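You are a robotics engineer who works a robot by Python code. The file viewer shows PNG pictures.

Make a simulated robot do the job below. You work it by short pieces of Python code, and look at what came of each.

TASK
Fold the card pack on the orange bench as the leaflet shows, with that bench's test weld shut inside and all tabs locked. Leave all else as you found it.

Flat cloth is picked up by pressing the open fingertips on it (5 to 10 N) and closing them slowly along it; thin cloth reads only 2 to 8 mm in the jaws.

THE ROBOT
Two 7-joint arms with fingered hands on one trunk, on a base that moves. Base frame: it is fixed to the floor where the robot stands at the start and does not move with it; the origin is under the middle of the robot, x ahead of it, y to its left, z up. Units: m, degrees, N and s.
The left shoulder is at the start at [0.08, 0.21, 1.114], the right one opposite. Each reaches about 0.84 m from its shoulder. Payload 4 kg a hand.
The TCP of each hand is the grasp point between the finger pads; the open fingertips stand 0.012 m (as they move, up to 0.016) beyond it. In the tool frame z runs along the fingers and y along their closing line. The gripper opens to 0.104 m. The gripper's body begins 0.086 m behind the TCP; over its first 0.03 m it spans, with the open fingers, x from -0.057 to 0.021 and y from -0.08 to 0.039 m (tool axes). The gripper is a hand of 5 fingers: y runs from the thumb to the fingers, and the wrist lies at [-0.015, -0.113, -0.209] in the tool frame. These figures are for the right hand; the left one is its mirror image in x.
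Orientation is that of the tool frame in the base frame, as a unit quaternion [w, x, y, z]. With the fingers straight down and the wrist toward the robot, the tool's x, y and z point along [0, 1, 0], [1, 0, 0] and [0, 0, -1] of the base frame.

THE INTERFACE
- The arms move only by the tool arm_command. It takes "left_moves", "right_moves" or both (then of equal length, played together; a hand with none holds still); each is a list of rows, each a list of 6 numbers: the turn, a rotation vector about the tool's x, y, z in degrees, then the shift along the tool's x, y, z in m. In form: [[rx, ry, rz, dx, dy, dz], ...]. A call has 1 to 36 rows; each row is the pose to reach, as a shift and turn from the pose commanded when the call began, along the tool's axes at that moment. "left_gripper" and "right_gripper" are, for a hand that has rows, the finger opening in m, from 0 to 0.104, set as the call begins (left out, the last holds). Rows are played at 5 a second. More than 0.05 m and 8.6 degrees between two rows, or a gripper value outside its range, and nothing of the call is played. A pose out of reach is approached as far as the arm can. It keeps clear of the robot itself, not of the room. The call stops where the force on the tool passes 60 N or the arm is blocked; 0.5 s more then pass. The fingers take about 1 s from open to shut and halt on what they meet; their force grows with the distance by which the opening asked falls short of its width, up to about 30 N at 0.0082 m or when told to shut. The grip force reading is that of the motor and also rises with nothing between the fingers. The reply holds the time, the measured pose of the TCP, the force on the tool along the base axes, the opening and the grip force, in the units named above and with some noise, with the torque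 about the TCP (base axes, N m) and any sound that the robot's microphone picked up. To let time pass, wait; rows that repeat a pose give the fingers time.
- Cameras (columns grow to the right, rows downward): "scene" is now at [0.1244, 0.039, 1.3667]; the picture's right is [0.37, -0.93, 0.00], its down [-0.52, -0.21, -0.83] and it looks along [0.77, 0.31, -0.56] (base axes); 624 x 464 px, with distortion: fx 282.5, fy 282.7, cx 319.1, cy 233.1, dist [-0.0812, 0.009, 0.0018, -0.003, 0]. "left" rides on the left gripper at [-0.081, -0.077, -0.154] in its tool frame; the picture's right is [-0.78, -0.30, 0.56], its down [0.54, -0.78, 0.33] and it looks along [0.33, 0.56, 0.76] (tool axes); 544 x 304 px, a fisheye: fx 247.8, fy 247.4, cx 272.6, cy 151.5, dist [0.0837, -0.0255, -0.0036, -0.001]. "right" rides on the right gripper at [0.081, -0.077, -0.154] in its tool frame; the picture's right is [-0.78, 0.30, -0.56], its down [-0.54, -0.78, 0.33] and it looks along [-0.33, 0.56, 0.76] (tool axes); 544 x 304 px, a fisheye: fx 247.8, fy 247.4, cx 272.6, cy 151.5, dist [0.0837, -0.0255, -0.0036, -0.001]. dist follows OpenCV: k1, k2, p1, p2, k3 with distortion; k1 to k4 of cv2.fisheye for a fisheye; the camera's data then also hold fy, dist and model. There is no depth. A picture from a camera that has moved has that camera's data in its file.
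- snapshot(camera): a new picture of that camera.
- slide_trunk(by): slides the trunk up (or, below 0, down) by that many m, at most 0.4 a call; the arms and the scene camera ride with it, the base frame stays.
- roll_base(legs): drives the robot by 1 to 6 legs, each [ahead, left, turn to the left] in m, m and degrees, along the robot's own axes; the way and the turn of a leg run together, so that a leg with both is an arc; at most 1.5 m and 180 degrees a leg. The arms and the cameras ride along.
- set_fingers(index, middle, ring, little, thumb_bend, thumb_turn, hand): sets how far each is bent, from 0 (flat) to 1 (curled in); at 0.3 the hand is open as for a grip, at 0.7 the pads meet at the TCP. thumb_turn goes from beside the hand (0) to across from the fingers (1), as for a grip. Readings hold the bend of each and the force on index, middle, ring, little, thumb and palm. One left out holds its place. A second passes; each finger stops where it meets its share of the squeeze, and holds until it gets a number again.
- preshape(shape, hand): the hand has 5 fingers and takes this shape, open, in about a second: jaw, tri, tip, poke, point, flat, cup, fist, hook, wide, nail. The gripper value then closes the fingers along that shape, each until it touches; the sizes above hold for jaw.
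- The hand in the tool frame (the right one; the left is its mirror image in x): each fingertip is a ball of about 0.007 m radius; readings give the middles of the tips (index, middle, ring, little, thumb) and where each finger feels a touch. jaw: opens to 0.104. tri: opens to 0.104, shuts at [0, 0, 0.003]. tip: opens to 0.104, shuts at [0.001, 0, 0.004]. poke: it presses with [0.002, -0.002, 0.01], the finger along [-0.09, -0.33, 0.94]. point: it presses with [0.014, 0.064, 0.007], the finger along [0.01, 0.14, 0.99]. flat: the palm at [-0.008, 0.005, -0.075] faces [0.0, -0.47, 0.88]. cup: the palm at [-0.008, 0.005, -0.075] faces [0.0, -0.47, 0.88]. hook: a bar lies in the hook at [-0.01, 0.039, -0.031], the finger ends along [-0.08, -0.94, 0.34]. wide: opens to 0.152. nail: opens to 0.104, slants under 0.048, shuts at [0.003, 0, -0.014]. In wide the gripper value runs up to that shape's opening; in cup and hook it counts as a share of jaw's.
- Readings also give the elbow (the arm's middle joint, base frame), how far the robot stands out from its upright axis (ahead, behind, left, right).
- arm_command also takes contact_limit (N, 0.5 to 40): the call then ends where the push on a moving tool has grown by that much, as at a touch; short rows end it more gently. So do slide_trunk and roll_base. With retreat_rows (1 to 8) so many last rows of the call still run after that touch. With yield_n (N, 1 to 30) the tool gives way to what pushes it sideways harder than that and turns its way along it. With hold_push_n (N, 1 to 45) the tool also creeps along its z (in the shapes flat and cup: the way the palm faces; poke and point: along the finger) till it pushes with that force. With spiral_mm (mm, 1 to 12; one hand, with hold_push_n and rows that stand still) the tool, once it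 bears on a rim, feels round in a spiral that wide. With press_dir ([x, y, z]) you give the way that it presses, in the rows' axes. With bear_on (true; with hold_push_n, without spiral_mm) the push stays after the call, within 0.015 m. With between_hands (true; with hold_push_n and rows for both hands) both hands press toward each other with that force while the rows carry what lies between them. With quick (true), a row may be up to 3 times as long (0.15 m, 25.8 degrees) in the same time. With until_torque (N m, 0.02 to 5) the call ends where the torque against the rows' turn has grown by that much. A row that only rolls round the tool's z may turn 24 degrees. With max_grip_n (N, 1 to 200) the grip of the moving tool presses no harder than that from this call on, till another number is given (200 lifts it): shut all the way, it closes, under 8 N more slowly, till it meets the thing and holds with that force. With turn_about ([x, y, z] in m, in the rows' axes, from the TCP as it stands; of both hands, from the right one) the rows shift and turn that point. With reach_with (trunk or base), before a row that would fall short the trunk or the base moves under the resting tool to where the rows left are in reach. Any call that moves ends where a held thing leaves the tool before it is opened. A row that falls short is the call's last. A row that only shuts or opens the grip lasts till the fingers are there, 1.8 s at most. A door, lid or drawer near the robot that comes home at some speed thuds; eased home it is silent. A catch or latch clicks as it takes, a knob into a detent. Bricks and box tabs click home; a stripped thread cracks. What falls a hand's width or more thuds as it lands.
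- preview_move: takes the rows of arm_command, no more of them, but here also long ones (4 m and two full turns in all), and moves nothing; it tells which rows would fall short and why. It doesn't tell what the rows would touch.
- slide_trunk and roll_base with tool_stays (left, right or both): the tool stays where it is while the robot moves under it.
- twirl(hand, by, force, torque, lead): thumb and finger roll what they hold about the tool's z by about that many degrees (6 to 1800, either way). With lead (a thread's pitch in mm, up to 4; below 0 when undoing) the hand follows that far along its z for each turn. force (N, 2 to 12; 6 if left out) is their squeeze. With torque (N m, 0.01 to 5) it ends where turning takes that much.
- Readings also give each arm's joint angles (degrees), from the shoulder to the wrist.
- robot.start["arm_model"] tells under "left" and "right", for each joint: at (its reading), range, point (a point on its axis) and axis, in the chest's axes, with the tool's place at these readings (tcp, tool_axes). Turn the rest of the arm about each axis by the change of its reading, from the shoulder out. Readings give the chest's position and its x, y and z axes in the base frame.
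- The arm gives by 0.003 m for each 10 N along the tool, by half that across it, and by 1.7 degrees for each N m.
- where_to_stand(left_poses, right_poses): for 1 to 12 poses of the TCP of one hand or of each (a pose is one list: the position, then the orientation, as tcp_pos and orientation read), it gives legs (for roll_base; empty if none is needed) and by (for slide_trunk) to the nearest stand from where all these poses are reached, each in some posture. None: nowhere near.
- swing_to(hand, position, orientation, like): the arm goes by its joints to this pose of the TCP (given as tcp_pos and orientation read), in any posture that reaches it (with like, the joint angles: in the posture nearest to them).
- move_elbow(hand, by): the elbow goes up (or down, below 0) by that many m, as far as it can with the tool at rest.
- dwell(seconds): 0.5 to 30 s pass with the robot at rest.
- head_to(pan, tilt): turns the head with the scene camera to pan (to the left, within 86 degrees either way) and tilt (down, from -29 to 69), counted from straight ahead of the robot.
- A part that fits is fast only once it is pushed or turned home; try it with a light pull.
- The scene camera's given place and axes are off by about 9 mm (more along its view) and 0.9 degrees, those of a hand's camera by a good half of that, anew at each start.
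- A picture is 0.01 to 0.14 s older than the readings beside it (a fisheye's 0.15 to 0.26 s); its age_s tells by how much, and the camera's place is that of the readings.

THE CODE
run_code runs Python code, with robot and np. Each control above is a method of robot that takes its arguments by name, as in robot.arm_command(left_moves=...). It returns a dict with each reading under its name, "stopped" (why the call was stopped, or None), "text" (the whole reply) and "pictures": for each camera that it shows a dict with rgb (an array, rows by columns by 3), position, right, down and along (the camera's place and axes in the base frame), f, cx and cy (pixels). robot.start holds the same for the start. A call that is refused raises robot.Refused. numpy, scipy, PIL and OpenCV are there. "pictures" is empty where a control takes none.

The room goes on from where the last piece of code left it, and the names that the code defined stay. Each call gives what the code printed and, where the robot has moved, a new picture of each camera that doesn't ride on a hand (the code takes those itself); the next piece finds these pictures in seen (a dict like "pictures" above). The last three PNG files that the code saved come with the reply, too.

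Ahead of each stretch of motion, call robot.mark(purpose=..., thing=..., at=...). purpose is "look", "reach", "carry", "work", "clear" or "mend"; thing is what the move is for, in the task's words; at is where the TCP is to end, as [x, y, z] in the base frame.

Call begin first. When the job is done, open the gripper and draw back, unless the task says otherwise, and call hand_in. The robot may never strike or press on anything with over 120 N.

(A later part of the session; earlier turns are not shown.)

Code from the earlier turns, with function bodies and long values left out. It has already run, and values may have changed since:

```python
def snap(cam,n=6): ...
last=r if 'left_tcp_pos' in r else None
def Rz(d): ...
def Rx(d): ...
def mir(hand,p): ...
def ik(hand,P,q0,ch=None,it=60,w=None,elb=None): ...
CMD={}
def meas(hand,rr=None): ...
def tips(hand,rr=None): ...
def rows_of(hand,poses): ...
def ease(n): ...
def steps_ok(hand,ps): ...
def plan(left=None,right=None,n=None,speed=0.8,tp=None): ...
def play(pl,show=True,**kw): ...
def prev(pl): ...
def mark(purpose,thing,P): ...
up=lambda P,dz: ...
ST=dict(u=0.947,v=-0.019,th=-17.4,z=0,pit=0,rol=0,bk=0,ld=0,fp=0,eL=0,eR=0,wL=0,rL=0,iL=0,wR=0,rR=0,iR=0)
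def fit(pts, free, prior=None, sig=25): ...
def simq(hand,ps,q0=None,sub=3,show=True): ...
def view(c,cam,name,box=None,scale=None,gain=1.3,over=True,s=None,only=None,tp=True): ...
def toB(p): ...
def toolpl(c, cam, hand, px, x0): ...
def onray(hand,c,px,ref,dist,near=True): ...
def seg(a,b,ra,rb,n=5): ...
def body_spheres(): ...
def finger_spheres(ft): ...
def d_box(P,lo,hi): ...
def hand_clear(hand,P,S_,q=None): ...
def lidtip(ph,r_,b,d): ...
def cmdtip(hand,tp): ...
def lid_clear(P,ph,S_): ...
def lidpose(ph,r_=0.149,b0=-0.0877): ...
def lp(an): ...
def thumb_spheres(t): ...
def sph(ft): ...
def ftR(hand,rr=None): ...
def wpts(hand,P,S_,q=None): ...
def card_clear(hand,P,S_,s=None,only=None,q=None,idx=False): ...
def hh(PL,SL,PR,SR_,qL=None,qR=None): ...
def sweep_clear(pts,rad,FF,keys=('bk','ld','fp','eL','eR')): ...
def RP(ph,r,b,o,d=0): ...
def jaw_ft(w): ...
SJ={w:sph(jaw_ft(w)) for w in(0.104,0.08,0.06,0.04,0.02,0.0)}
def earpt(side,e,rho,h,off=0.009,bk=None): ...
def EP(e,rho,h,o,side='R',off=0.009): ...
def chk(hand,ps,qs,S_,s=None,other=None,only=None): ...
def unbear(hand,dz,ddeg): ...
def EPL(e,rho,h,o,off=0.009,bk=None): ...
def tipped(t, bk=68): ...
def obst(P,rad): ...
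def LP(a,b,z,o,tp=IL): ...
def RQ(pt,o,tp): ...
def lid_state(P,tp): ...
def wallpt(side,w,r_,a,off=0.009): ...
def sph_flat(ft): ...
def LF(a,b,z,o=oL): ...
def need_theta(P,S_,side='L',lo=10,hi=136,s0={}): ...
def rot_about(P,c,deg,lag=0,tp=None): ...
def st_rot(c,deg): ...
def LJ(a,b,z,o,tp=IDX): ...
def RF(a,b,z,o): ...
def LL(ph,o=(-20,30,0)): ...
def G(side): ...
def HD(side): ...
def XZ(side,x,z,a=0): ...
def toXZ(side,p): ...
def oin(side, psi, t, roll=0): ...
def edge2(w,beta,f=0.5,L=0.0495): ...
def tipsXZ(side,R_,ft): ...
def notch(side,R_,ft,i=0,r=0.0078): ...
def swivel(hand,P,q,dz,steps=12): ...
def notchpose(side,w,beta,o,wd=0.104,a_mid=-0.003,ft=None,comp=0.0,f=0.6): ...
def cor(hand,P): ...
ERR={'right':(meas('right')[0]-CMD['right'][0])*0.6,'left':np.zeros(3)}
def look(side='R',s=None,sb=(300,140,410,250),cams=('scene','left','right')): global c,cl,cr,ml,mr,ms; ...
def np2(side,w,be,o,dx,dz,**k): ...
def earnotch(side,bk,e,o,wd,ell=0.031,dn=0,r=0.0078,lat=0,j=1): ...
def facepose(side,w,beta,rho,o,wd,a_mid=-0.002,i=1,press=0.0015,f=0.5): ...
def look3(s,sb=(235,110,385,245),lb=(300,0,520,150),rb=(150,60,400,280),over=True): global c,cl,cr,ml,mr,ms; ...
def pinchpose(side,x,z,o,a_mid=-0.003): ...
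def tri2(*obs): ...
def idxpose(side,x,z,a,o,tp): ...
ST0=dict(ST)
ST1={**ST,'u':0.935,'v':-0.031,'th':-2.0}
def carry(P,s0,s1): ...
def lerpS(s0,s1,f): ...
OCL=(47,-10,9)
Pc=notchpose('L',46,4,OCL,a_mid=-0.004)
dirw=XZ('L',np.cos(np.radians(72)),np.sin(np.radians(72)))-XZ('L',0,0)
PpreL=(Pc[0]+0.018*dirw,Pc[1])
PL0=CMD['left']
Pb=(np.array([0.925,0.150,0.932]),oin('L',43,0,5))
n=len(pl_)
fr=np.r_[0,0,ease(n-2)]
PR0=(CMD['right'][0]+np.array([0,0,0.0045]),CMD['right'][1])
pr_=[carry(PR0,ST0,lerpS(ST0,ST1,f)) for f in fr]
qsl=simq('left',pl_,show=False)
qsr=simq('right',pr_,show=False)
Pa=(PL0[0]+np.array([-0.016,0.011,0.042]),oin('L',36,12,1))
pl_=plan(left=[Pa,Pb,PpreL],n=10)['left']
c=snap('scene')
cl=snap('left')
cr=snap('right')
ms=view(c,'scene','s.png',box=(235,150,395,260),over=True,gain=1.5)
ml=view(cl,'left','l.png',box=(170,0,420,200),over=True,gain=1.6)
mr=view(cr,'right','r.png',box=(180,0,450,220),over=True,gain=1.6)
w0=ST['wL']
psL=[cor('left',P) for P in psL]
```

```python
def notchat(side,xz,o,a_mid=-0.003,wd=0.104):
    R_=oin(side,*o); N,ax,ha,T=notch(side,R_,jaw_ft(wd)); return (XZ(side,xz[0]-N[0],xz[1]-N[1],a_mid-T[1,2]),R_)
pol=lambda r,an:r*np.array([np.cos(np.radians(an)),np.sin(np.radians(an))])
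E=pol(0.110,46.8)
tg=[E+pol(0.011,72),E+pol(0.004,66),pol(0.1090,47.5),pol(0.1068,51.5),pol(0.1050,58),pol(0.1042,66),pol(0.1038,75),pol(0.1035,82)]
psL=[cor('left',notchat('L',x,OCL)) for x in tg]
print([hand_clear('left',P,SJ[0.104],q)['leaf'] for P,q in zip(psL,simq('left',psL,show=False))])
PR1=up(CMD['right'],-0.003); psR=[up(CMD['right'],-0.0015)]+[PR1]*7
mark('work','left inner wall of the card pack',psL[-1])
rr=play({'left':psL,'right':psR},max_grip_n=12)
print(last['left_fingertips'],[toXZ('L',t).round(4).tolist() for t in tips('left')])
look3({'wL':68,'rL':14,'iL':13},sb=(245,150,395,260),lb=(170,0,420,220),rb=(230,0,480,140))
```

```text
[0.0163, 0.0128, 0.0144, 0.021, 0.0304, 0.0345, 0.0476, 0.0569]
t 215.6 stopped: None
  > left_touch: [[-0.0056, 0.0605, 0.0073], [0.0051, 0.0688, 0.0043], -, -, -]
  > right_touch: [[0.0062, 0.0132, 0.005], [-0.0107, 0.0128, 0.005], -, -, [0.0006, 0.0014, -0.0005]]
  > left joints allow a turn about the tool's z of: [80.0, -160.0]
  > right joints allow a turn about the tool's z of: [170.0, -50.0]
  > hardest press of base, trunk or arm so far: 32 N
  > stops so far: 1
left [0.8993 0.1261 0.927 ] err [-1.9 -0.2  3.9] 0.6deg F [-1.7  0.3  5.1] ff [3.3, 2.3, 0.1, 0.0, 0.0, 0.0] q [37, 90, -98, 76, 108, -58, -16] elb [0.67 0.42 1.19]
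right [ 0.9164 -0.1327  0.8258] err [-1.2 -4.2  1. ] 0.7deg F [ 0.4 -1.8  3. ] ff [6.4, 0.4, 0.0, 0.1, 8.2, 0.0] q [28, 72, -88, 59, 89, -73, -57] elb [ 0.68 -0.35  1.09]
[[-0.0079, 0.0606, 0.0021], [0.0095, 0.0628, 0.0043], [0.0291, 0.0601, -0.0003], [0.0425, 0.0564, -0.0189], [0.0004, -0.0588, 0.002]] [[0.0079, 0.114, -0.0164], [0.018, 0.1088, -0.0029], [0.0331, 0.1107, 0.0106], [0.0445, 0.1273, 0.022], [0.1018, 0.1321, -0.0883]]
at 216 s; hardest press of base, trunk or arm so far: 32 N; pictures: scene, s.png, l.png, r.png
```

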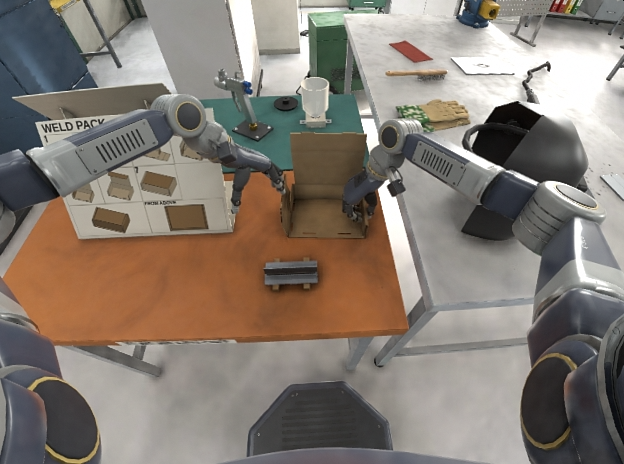

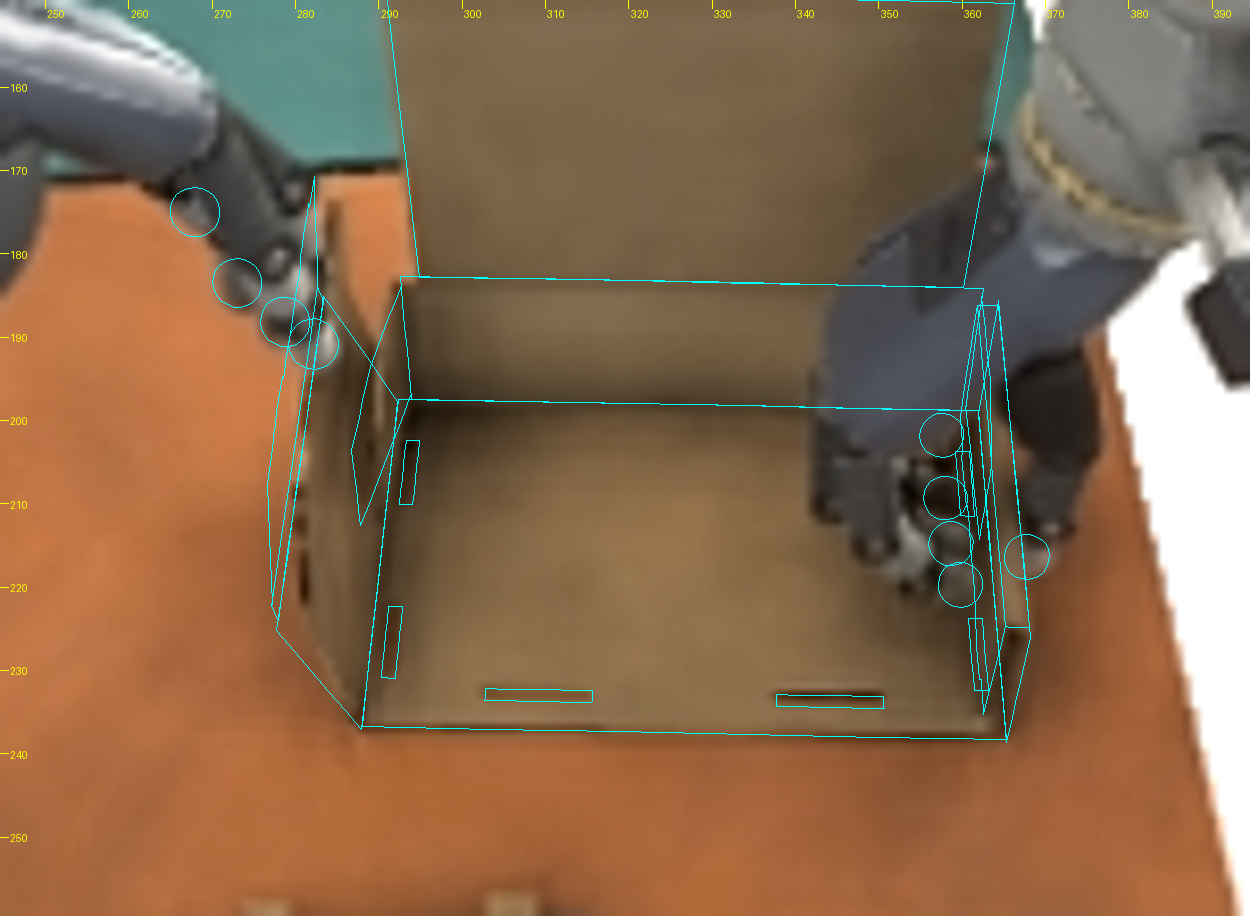

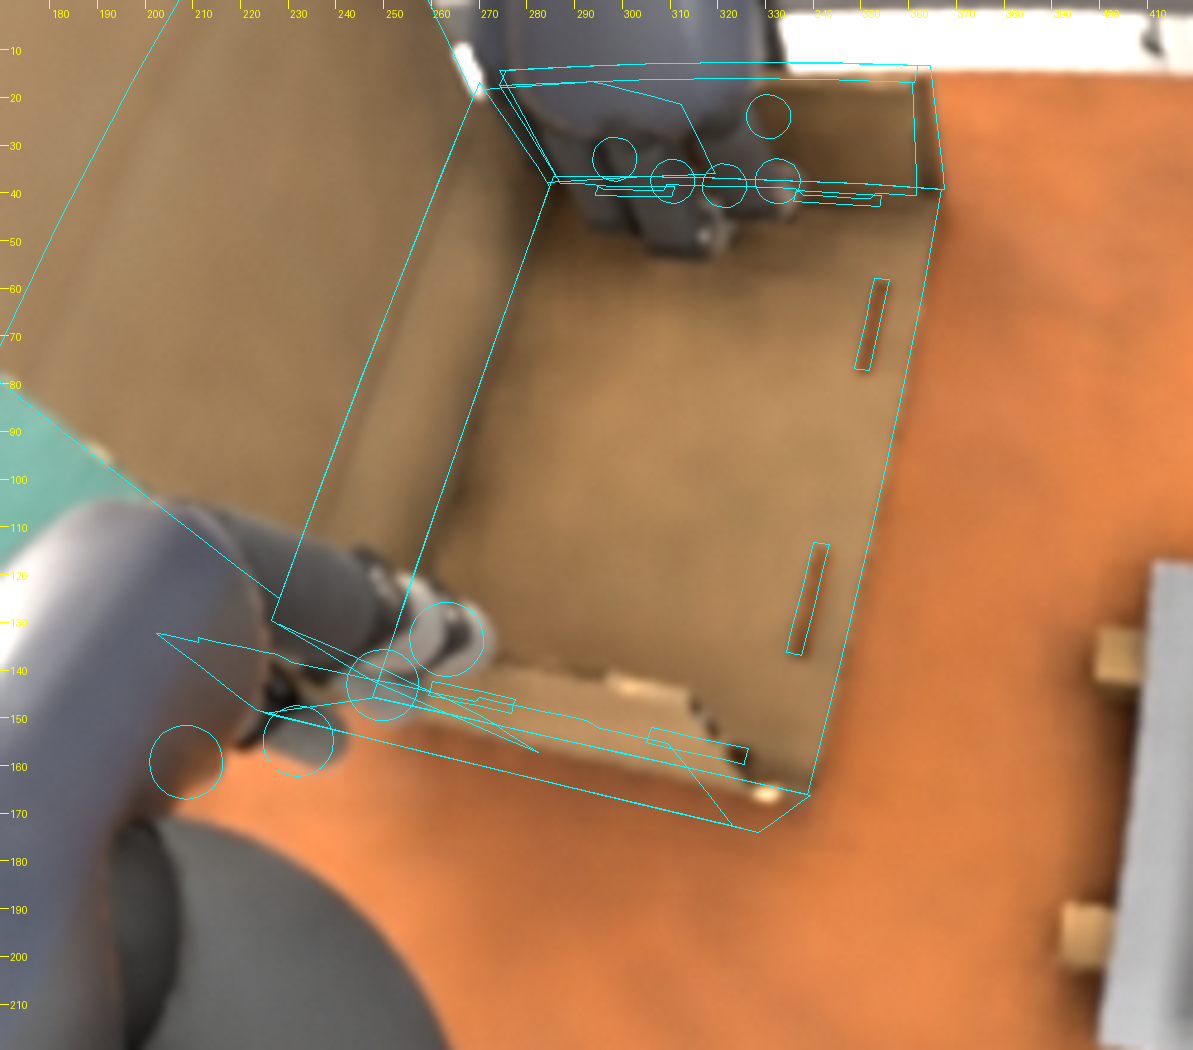

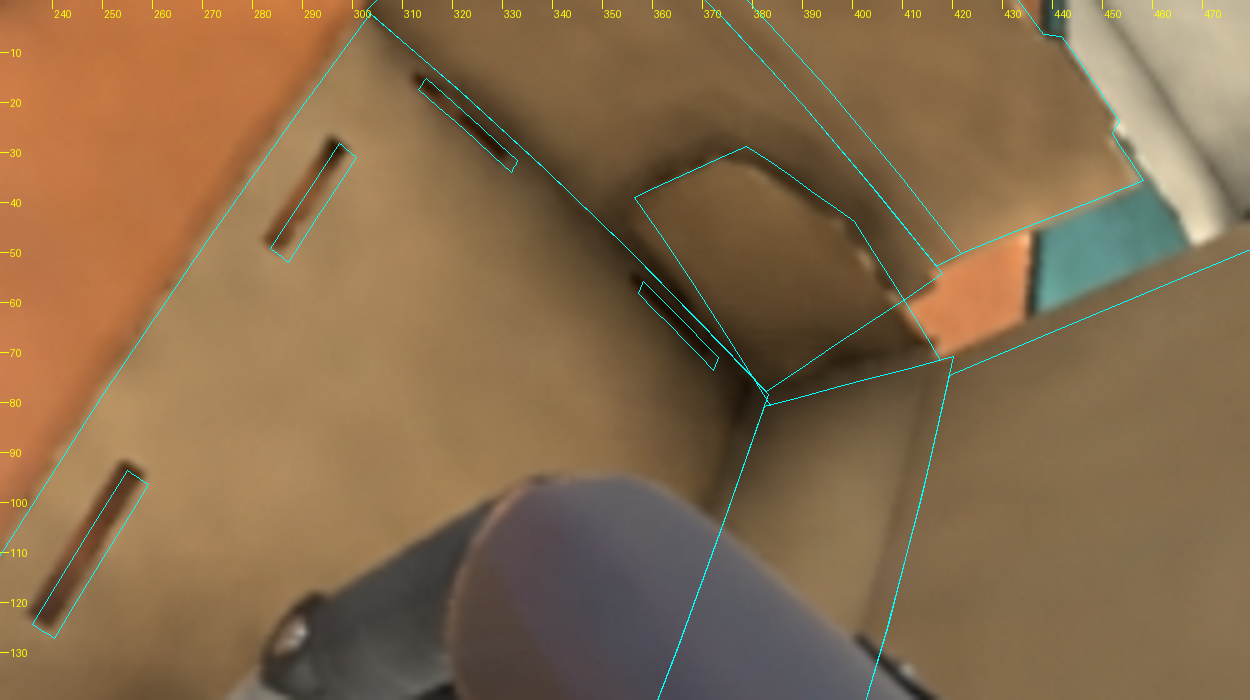

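```python
way=[np2('L',80,31,(48,-9,7),0,-0.002),np2('L',86,45,(50,-8,4),0,-0.002),np2('L',89,62,(53,-7,0),0,-0.0015),np2('L',90,80,(57,-6,-3),0,-0.001),np2('L',90,96,(62,-6,-4),0,-0.001)]
way=[cor('left',P) for P in way]
pl=plan(left=way,n=9)['left']; qs=simq('left',pl,show=False); PRm=meas('right'); qR_=np.array(last['right_joint angles'])
for P,q in zip(pl,qs):
    N=notch('L',P[1],jaw_ft(0.104))[0]+toXZ('L',P[0])[:2]
    print(N.round(4),round(np.linalg.norm(N),4),hand_clear('left',P,SJ[0.104],q)['leaf'],hh(P,SJ[0.104],PRm,SJ[0.015],q,qR_),card_clear('left',P,SJ[0.104],None,['ld','fp'],q),q.round())
mark('work','left inner wall of the card pack',pl[-1])
rr=play({'left':pl},max_grip_n=200)
print(last['left_fingertips'],[toXZ('L',t).round(4).tolist() for t in tips('left')])
look3({'wL':90,'rL':48,'iL':46,'eL':90},sb=(265,150,395,260),lb=(170,0,420,240),rb=(230,0,480,140))
```

```text
[0.0051 0.1025] 0.1027 0.0595 0.1278 {'ld': 0.0473, 'fp': 0.0519} [ 35.  90. -98.  75. 107. -57. -15.]
[-0.0121  0.1028] 0.1035 0.0719 0.1106 {'ld': 0.0397, 'fp': 0.0435} [ 33.  90. -99.  77. 105. -55. -12.]
[-0.0288  0.0956] 0.0999 0.0807 0.093 {'ld': 0.0339, 'fp': 0.037} [  31.   90. -100.   78.  102.  -52.  -10.]
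[-0.0394  0.0882] 0.0966 0.0838 0.0815 {'ld': 0.0328, 'fp': 0.0353} [  30.   90. -102.   79.   99.  -50.  -10.]
[-0.0466  0.0799] 0.0925 0.0893 0.0737 {'ld': 0.0347, 'fp': 0.0361} [  29.   90. -103.   80.   97.  -47.   -9.]
[-0.0519  0.0706] 0.0876 0.0925 0.0675 {'ld': 0.0362, 'fp': 0.0383} [  29.   89. -104.   80.   95.  -46.  -11.]
[-0.0538  0.0616] 0.0818 0.0921 0.0645 {'ld': 0.0373, 'fp': 0.041} [  28.   87. -104.   80.   94.  -45.  -14.]
[-0.0546  0.0547] 0.0773 0.0908 0.0635 {'ld': 0.0374, 'fp': 0.043} [  28.   86. -104.   78.   95.  -45.  -18.]
[-0.0547  0.0511] 0.0748 0.0894 0.0626 {'ld': 0.0373, 'fp': 0.0442} [  28.   85. -104.   77.   96.  -45.  -21.]
t 217.9 stopped: None
  > left_touch: [-, [0.0075, 0.0644, 0.0104], -, -, -]
  > right_touch: [[0.0067, 0.0125, 0.005], [-0.011, 0.0124, 0.0042], -, -, [0.0, 0.0014, 0.0002]]
  > left joints allow a turn about the tool's z of: [90.0, -190.0]
  > hardest press of base, trunk or arm so far: 32 N
  > stops so far: 1
left [0.9029 0.0619 0.8704] err [-1.3 -0.4  0.5] 0.2deg F [0.3 0.2 1.4] ff [0.0, 1.6, 0.1, 0.1, 0.0, 0.0] q [28, 85, -104, 78, 94, -45, -20] elb [0.69 0.39 1.16]
right [ 0.9166 -0.1328  0.8256] err [-1.  -4.2  0.8] 0.8deg F [ 0.2 -1.8  1.9] ff [6.6, 0.5, 0.0, 0.0, 8.1, 0.0] q [28, 72, -88, 59, 89, -72, -57] elb [ 0.68 -0.35  1.1 ]
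[[-0.0057, 0.0584, 0.0026], [0.01, 0.0605, 0.0035], [0.0291, 0.0601, -0.0003], [0.0425, 0.0564, -0.0189], [0.0001, -0.0585, 0.0014]] [[-0.0592, 0.0591, -0.0186], [-0.0536, 0.059, -0.0037], [-0.0447, 0.0641, 0.0129], [-0.0375, 0.0838, 0.0227], [0.0456, 0.0726, -0.0688]]
at 218 s; hardest press of base, trunk or arm so far: 32 N; pictures: scene, s.png, l.png, r.png
```

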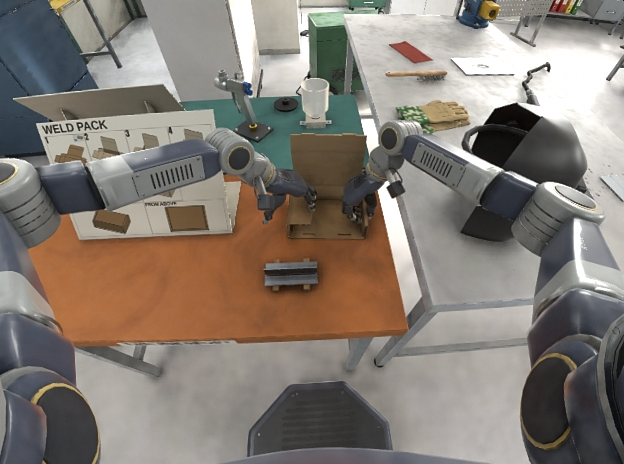

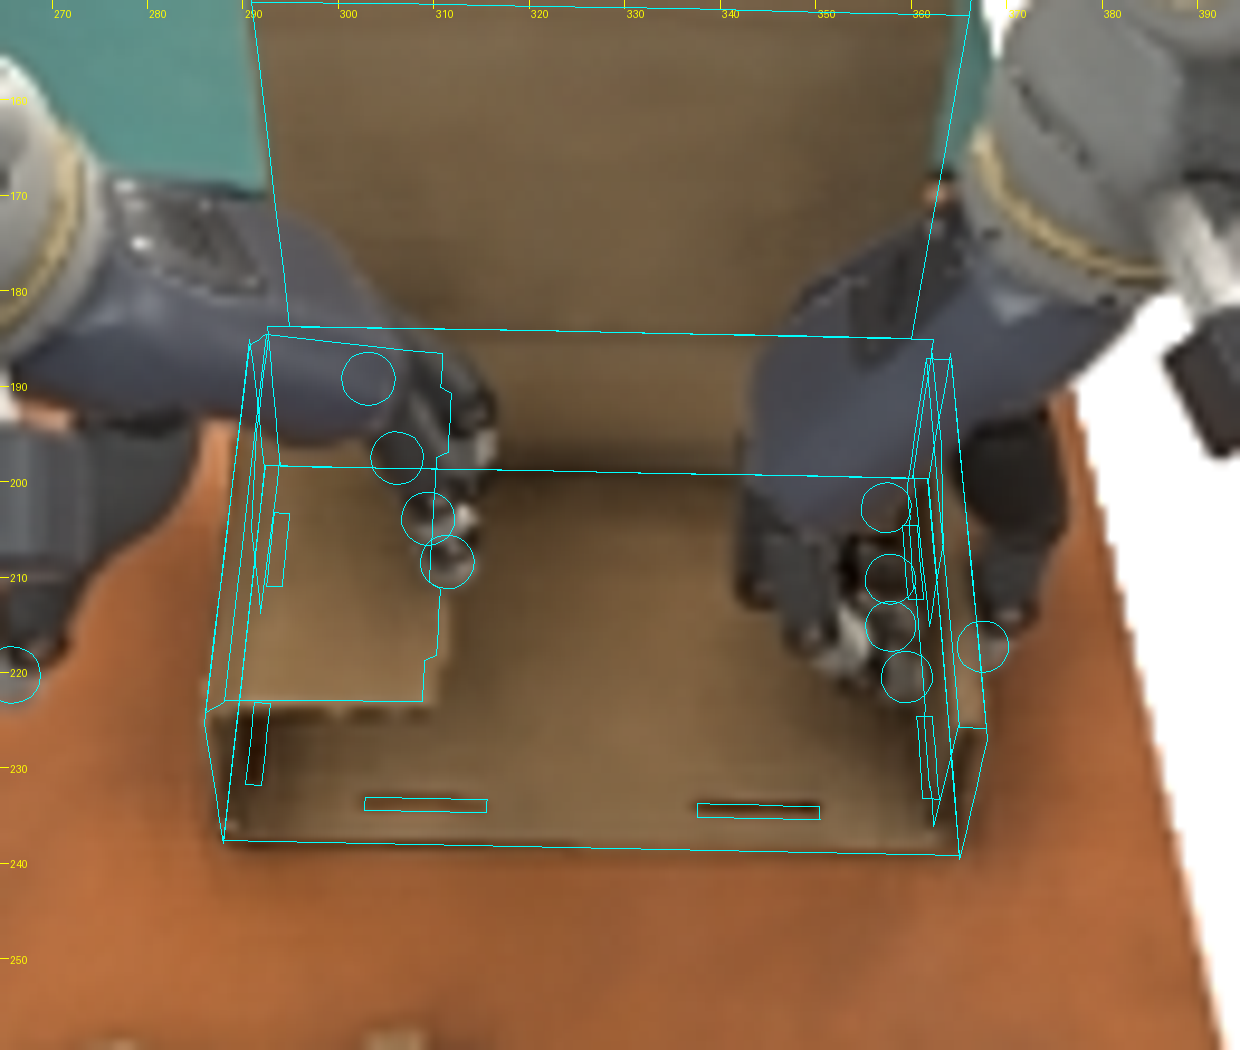

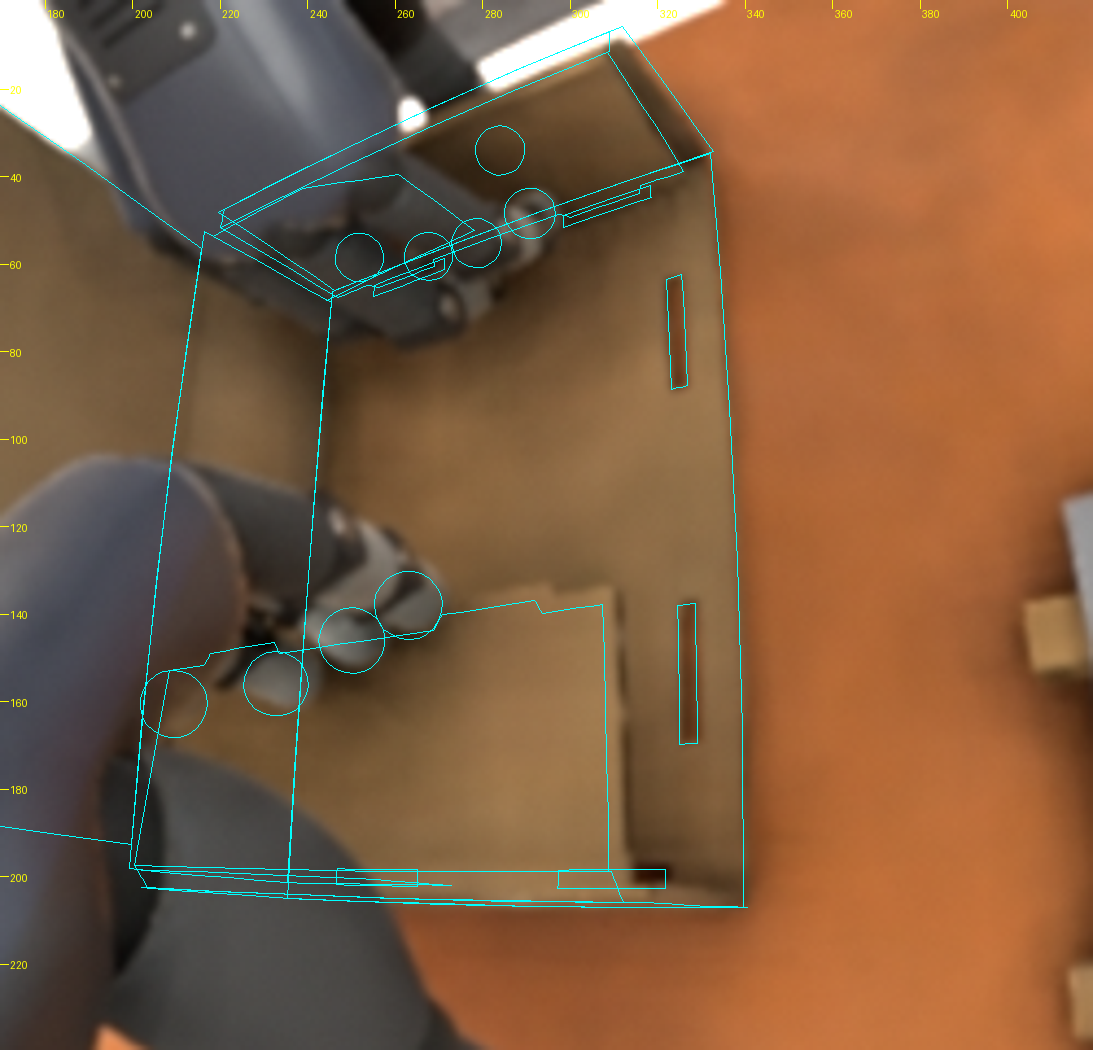

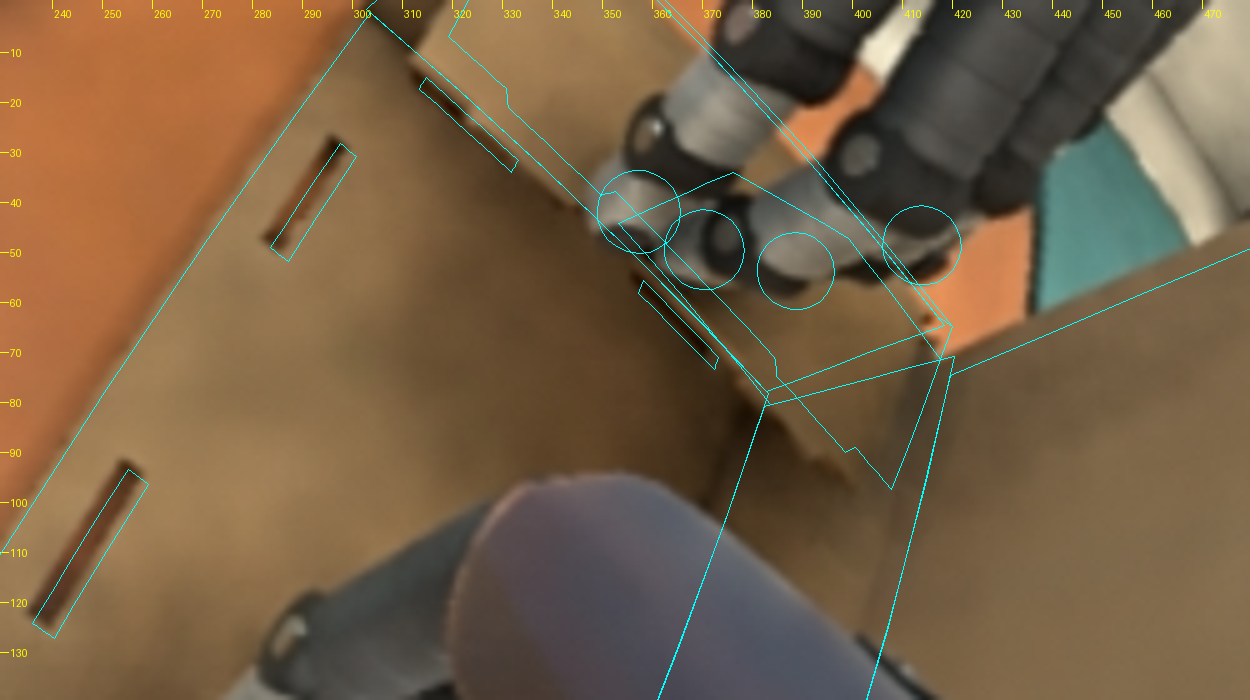

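```python
ERR['left']=np.array([-0.001,-0.0003,0.0003])
seq=[(101,0.0455,(66,-5,-3),0.088),(107,0.044,(70,-5,-2),0.067),(115,0.0425,(74,-5,-1),0.047),(124,0.041,(78,-5,0),0.040),(132,0.040,(80,-6,0),0.040)]
p1=[cor('left',facepose('L',91,be,rho,o,w_,a_mid=-0.004,press=0.002)) for be,rho,o,w_ in seq]
for P,q,s in zip(p1,simq('left',p1,show=False),seq):
    S_=sph(jaw_ft(s[3])); T=np.array([toXZ('L',P[0]+P[1]@mir('left',t)) for t in jaw_ft(s[3])])
    print(T[[1,4]].round(3).tolist(),hand_clear('left',P,S_,q)['leaf'],card_clear('left',P,S_,None,['ld','fp'],q),hh(P,S_,PRm,SJ[0.015],q,qR_),q.round())
Pend=pinchpose('L',-0.0025,0.0295,(84,-18,0),a_mid=-0.004); q=ik('left',Pend,q)[0]; print(hh(Pend,SJ[0.015],PRm,SJ[0.015],q,qR_),card_clear('left',Pend,SJ[0.015],None,['ld','fp'],q),q.round())
r_=robot.preview_move(left_moves=rows_of('left',p1+[Pend])); print(r_['text'][:200])
if steps_ok('left',p1) and 'every row is in reach' in r_['text']:
    mark('work','left inner wall of the card pack',p1[-1])
    rr=play({'left':p1},left_gripper=0.040)
    print([toXZ('L',t).round(4).tolist() for t in tips('left')],last['left_grip_width'])
    look3({'wL':90,'rL':66,'iL':66,'eL':90},sb=(265,150,395,260),lb=(170,60,420,280),rb=(260,0,460,130))
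```

```text
[[-0.052, 0.055, -0.003], [0.037, 0.065, -0.055]] 0.0851 {'ld': 0.0334, 'fp': 0.0425} 0.0573 [  27.   82. -102.   73.   99.  -47.  -30.]
[[-0.05, 0.05, -0.003], [0.023, 0.059, -0.042]] 0.0789 {'ld': 0.0273, 'fp': 0.0391} 0.0527 [ 24.  80. -99.  68. 102. -50. -38.]
[[-0.048, 0.045, -0.003], [0.009, 0.051, -0.031]] 0.0757 {'ld': 0.0228, 'fp': 0.0354} 0.0511 [ 22.  79. -98.  62. 105. -53. -46.]
[[-0.044, 0.039, -0.003], [0.007, 0.045, -0.025]] 0.0706 {'ld': 0.0211, 'fp': 0.0345} 0.0541 [ 20.  77. -96.  58. 108. -57. -53.]
[[-0.041, 0.034, -0.003], [0.011, 0.041, -0.023]] 0.0684 {'ld': 0.0213, 'fp': 0.0362} 0.0581 [ 19.  77. -96.  56. 108. -58. -56.]
0.0636 {'ld': 0.0213, 'fp': 0.0319} [  12.   80. -100.   49.  105.  -64.  -55.]
every row is in reach
left fingertips at the last pose, as now bent (base frame): [[0.865, 0.323, 0.813], [0.881, 0.329, 0.811], [0.897, 0.334, 0.815], [0.912, 0.336, 0.834], [0.83, 0.429, 0.85]]
t 221.9 stopped: None
  > left_touch: [[-0.0007, 0.0213, 0.0106], [0.0152, 0.0259, 0.0114], -, -, [-0.0021, -0.0193, 0.0024]]
  > right_touch: [[0.0069, 0.0129, 0.0052], [-0.0107, 0.0128, 0.0031], -, -, [-0.0005, 0.0018, 0.0003]]
  > left joints allow a turn about the tool's z of: [40.0, -30.0]
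  > hardest press of base, trunk or arm so far: 32 N
  > stops so far: 1
left [0.9252 0.0503 0.8449] err [0.4 0.8 1.5] 0.3deg F [0.3 4.1 2.9] ff [2.9, 0.5, 0.0, 0.0, 7.4, 0.0] q [19, 77, -95, 57, 107, -59, -55] elb [0.71 0.34 1.12]
right [ 0.9166 -0.1328  0.8256] err [-1.  -4.2  0.8] 0.8deg F [ 0.6 -3.4  2.1] ff [5.9, 0.5, 0.0, 0.0, 8.5, 0.1] q [28, 72, -88, 59, 89, -72, -57] elb [ 0.68 -0.35  1.1 ]
[[-0.0366, 0.0374, -0.0209], [-0.0398, 0.0367, -0.0034], [-0.0387, 0.0397, 0.0133], [-0.0385, 0.0516, 0.0295], [0.0087, 0.0431, -0.0229]] 0.0401
at 222 s; hardest press of base, trunk or arm so far: 32 N; pictures: scene, s.png, l.png, r.png
```

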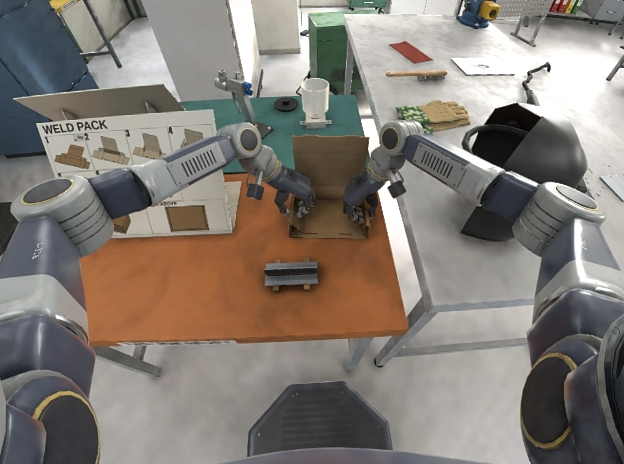

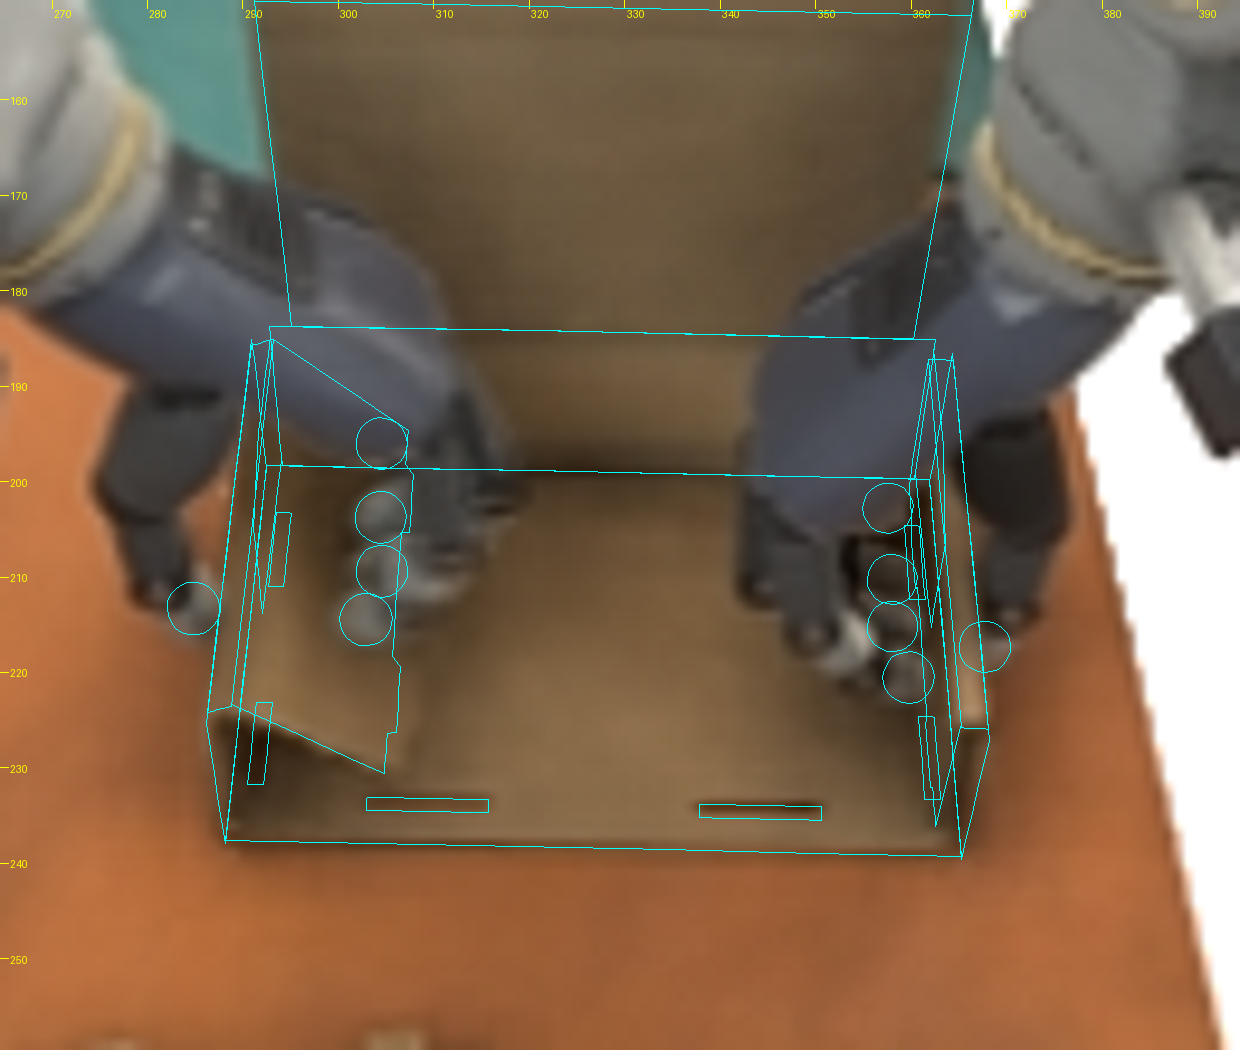

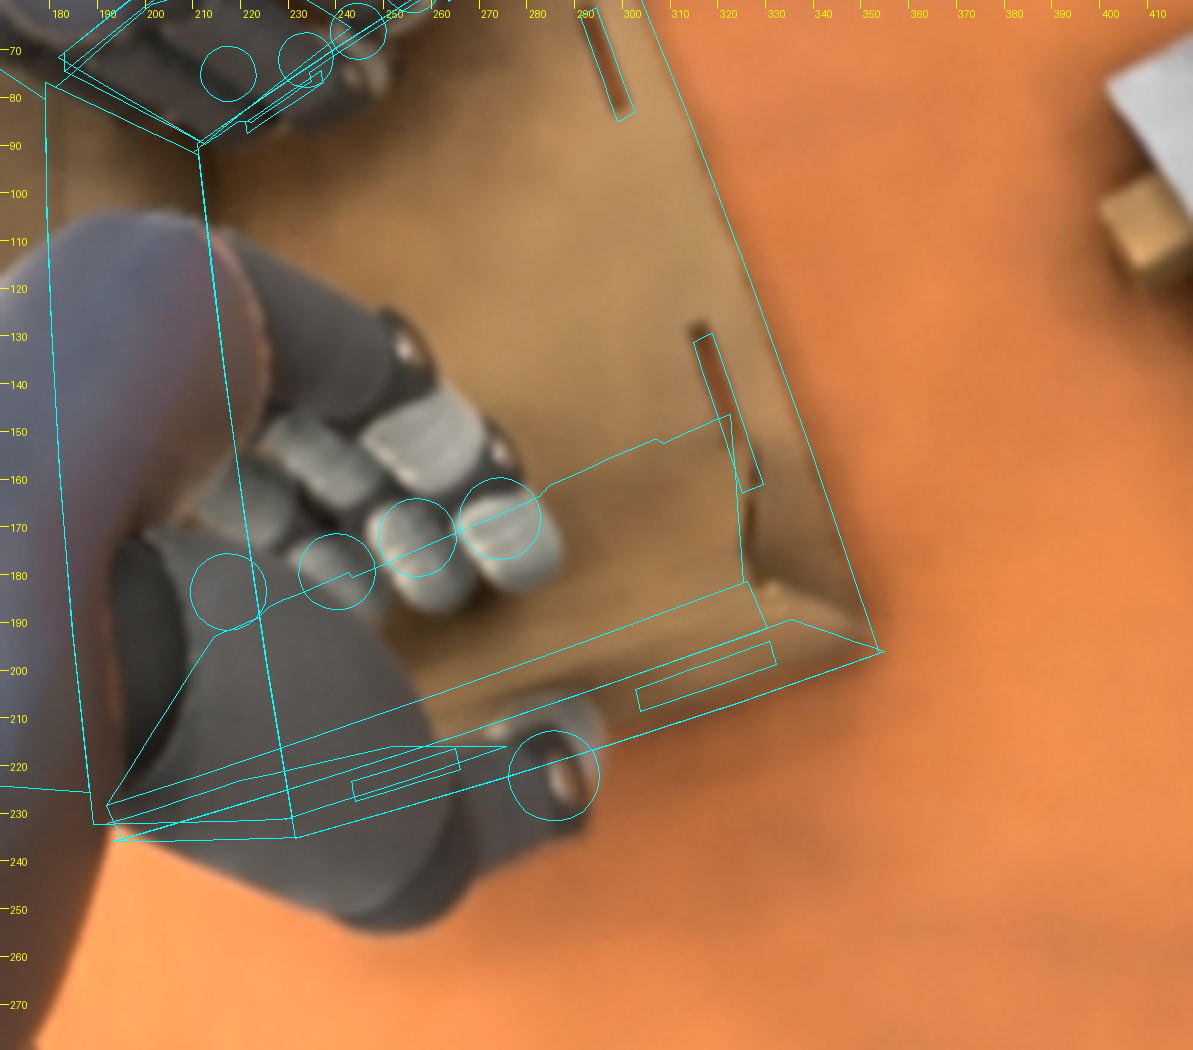

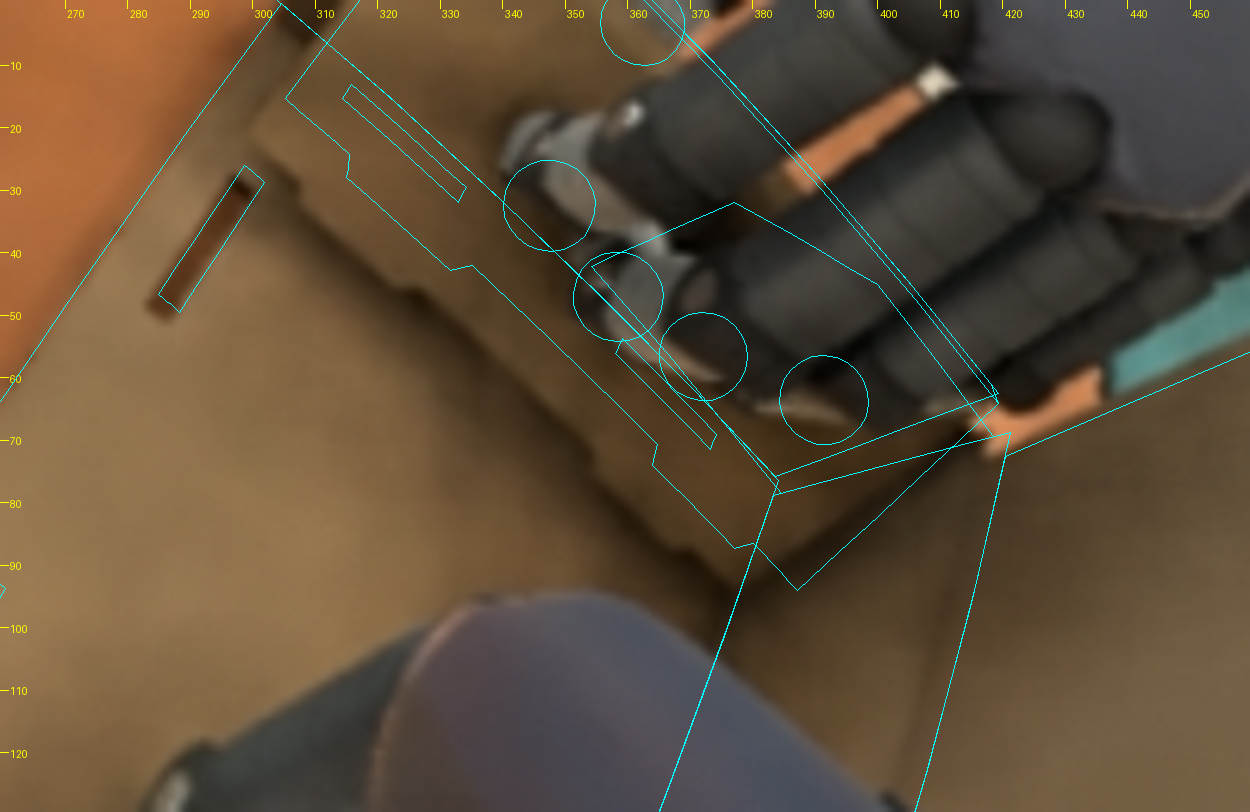

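```python
print(toXZ('L',CMD['left'][0]).round(4))
p2=[cor('left',pinchpose('L',x,z,o,a_mid=-0.004)) for x,z,o in[(-0.0095,0.036,(81,-11,0)),(-0.005,0.0315,(83,-15,0)),(-0.003,0.0295,(84,-18,0))]]
p2+= [p2[-1]]*7
mark('work','left inner wall and its tabs',p2[-1])
rr=play({'left':p2},left_gripper=0.0,max_grip_n=26)
print([toXZ('L',t).round(4).tolist() for t in tips('left')],last['left_grip_width'],last['left_grasp_force'],last['left_bend'])
look3({},sb=(270,170,385,250),lb=(190,90,380,260),rb=(270,0,420,110),over=False)
```

```text
[-0.0165  0.041  -0.0185]
t 224.5 stopped: None
  > left_mean force: [-2.05, -7.04, 20.97]
  > left_touch: [[-0.0032, 0.0091, 0.0088], [0.0153, 0.012, 0.0095], [0.0315, 0.0113, 0.0059], -, [-0.0017, -0.0123, 0.0007]]
  > right_mean force: [2.15, -0.46, 2.0]
  > right_touch: [[0.0053, 0.0133, 0.005], [-0.0107, 0.0119, 0.0042], -, -, [0.0007, 0.001, -0.0006]]
  > left joints allow a turn about the tool's z of: [30.0, -160.0]
  > hardest press of base, trunk or arm so far: 32 N
  > stops so far: 1
left [0.9278 0.0554 0.8434] err [-1.4 -7.6 11.8] 1.6deg F [-3.8 -7.  21.7] ff [21.8, 10.0, 2.1, 0.0, 22.3, 0.0] q [12, 80, -98, 50, 105, -65, -55] elb [0.72 0.31 1.14]
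right [ 0.9135 -0.1332  0.8268] err [-4.  -4.6  2. ] 0.6deg F [ 2.2 -1.2  1.9] ff [6.9, 0.7, 0.0, 0.0, 8.5, 0.0] q [28, 72, -88, 59, 89, -72, -58] elb [ 0.68 -0.35  1.1 ]
[[-0.0201, 0.0359, -0.0213], [-0.0232, 0.0346, -0.0037], [-0.0222, 0.0383, 0.0128], [-0.0233, 0.0492, 0.028], [0.0056, 0.044, -0.0187]] 0.017 25.7 [0.7, 0.66, 0.66, 0.67, 0.62, 1.0]
at 225 s; hardest press of base, trunk or arm so far: 32 N; pictures: scene, s.png, l.png, r.png
```

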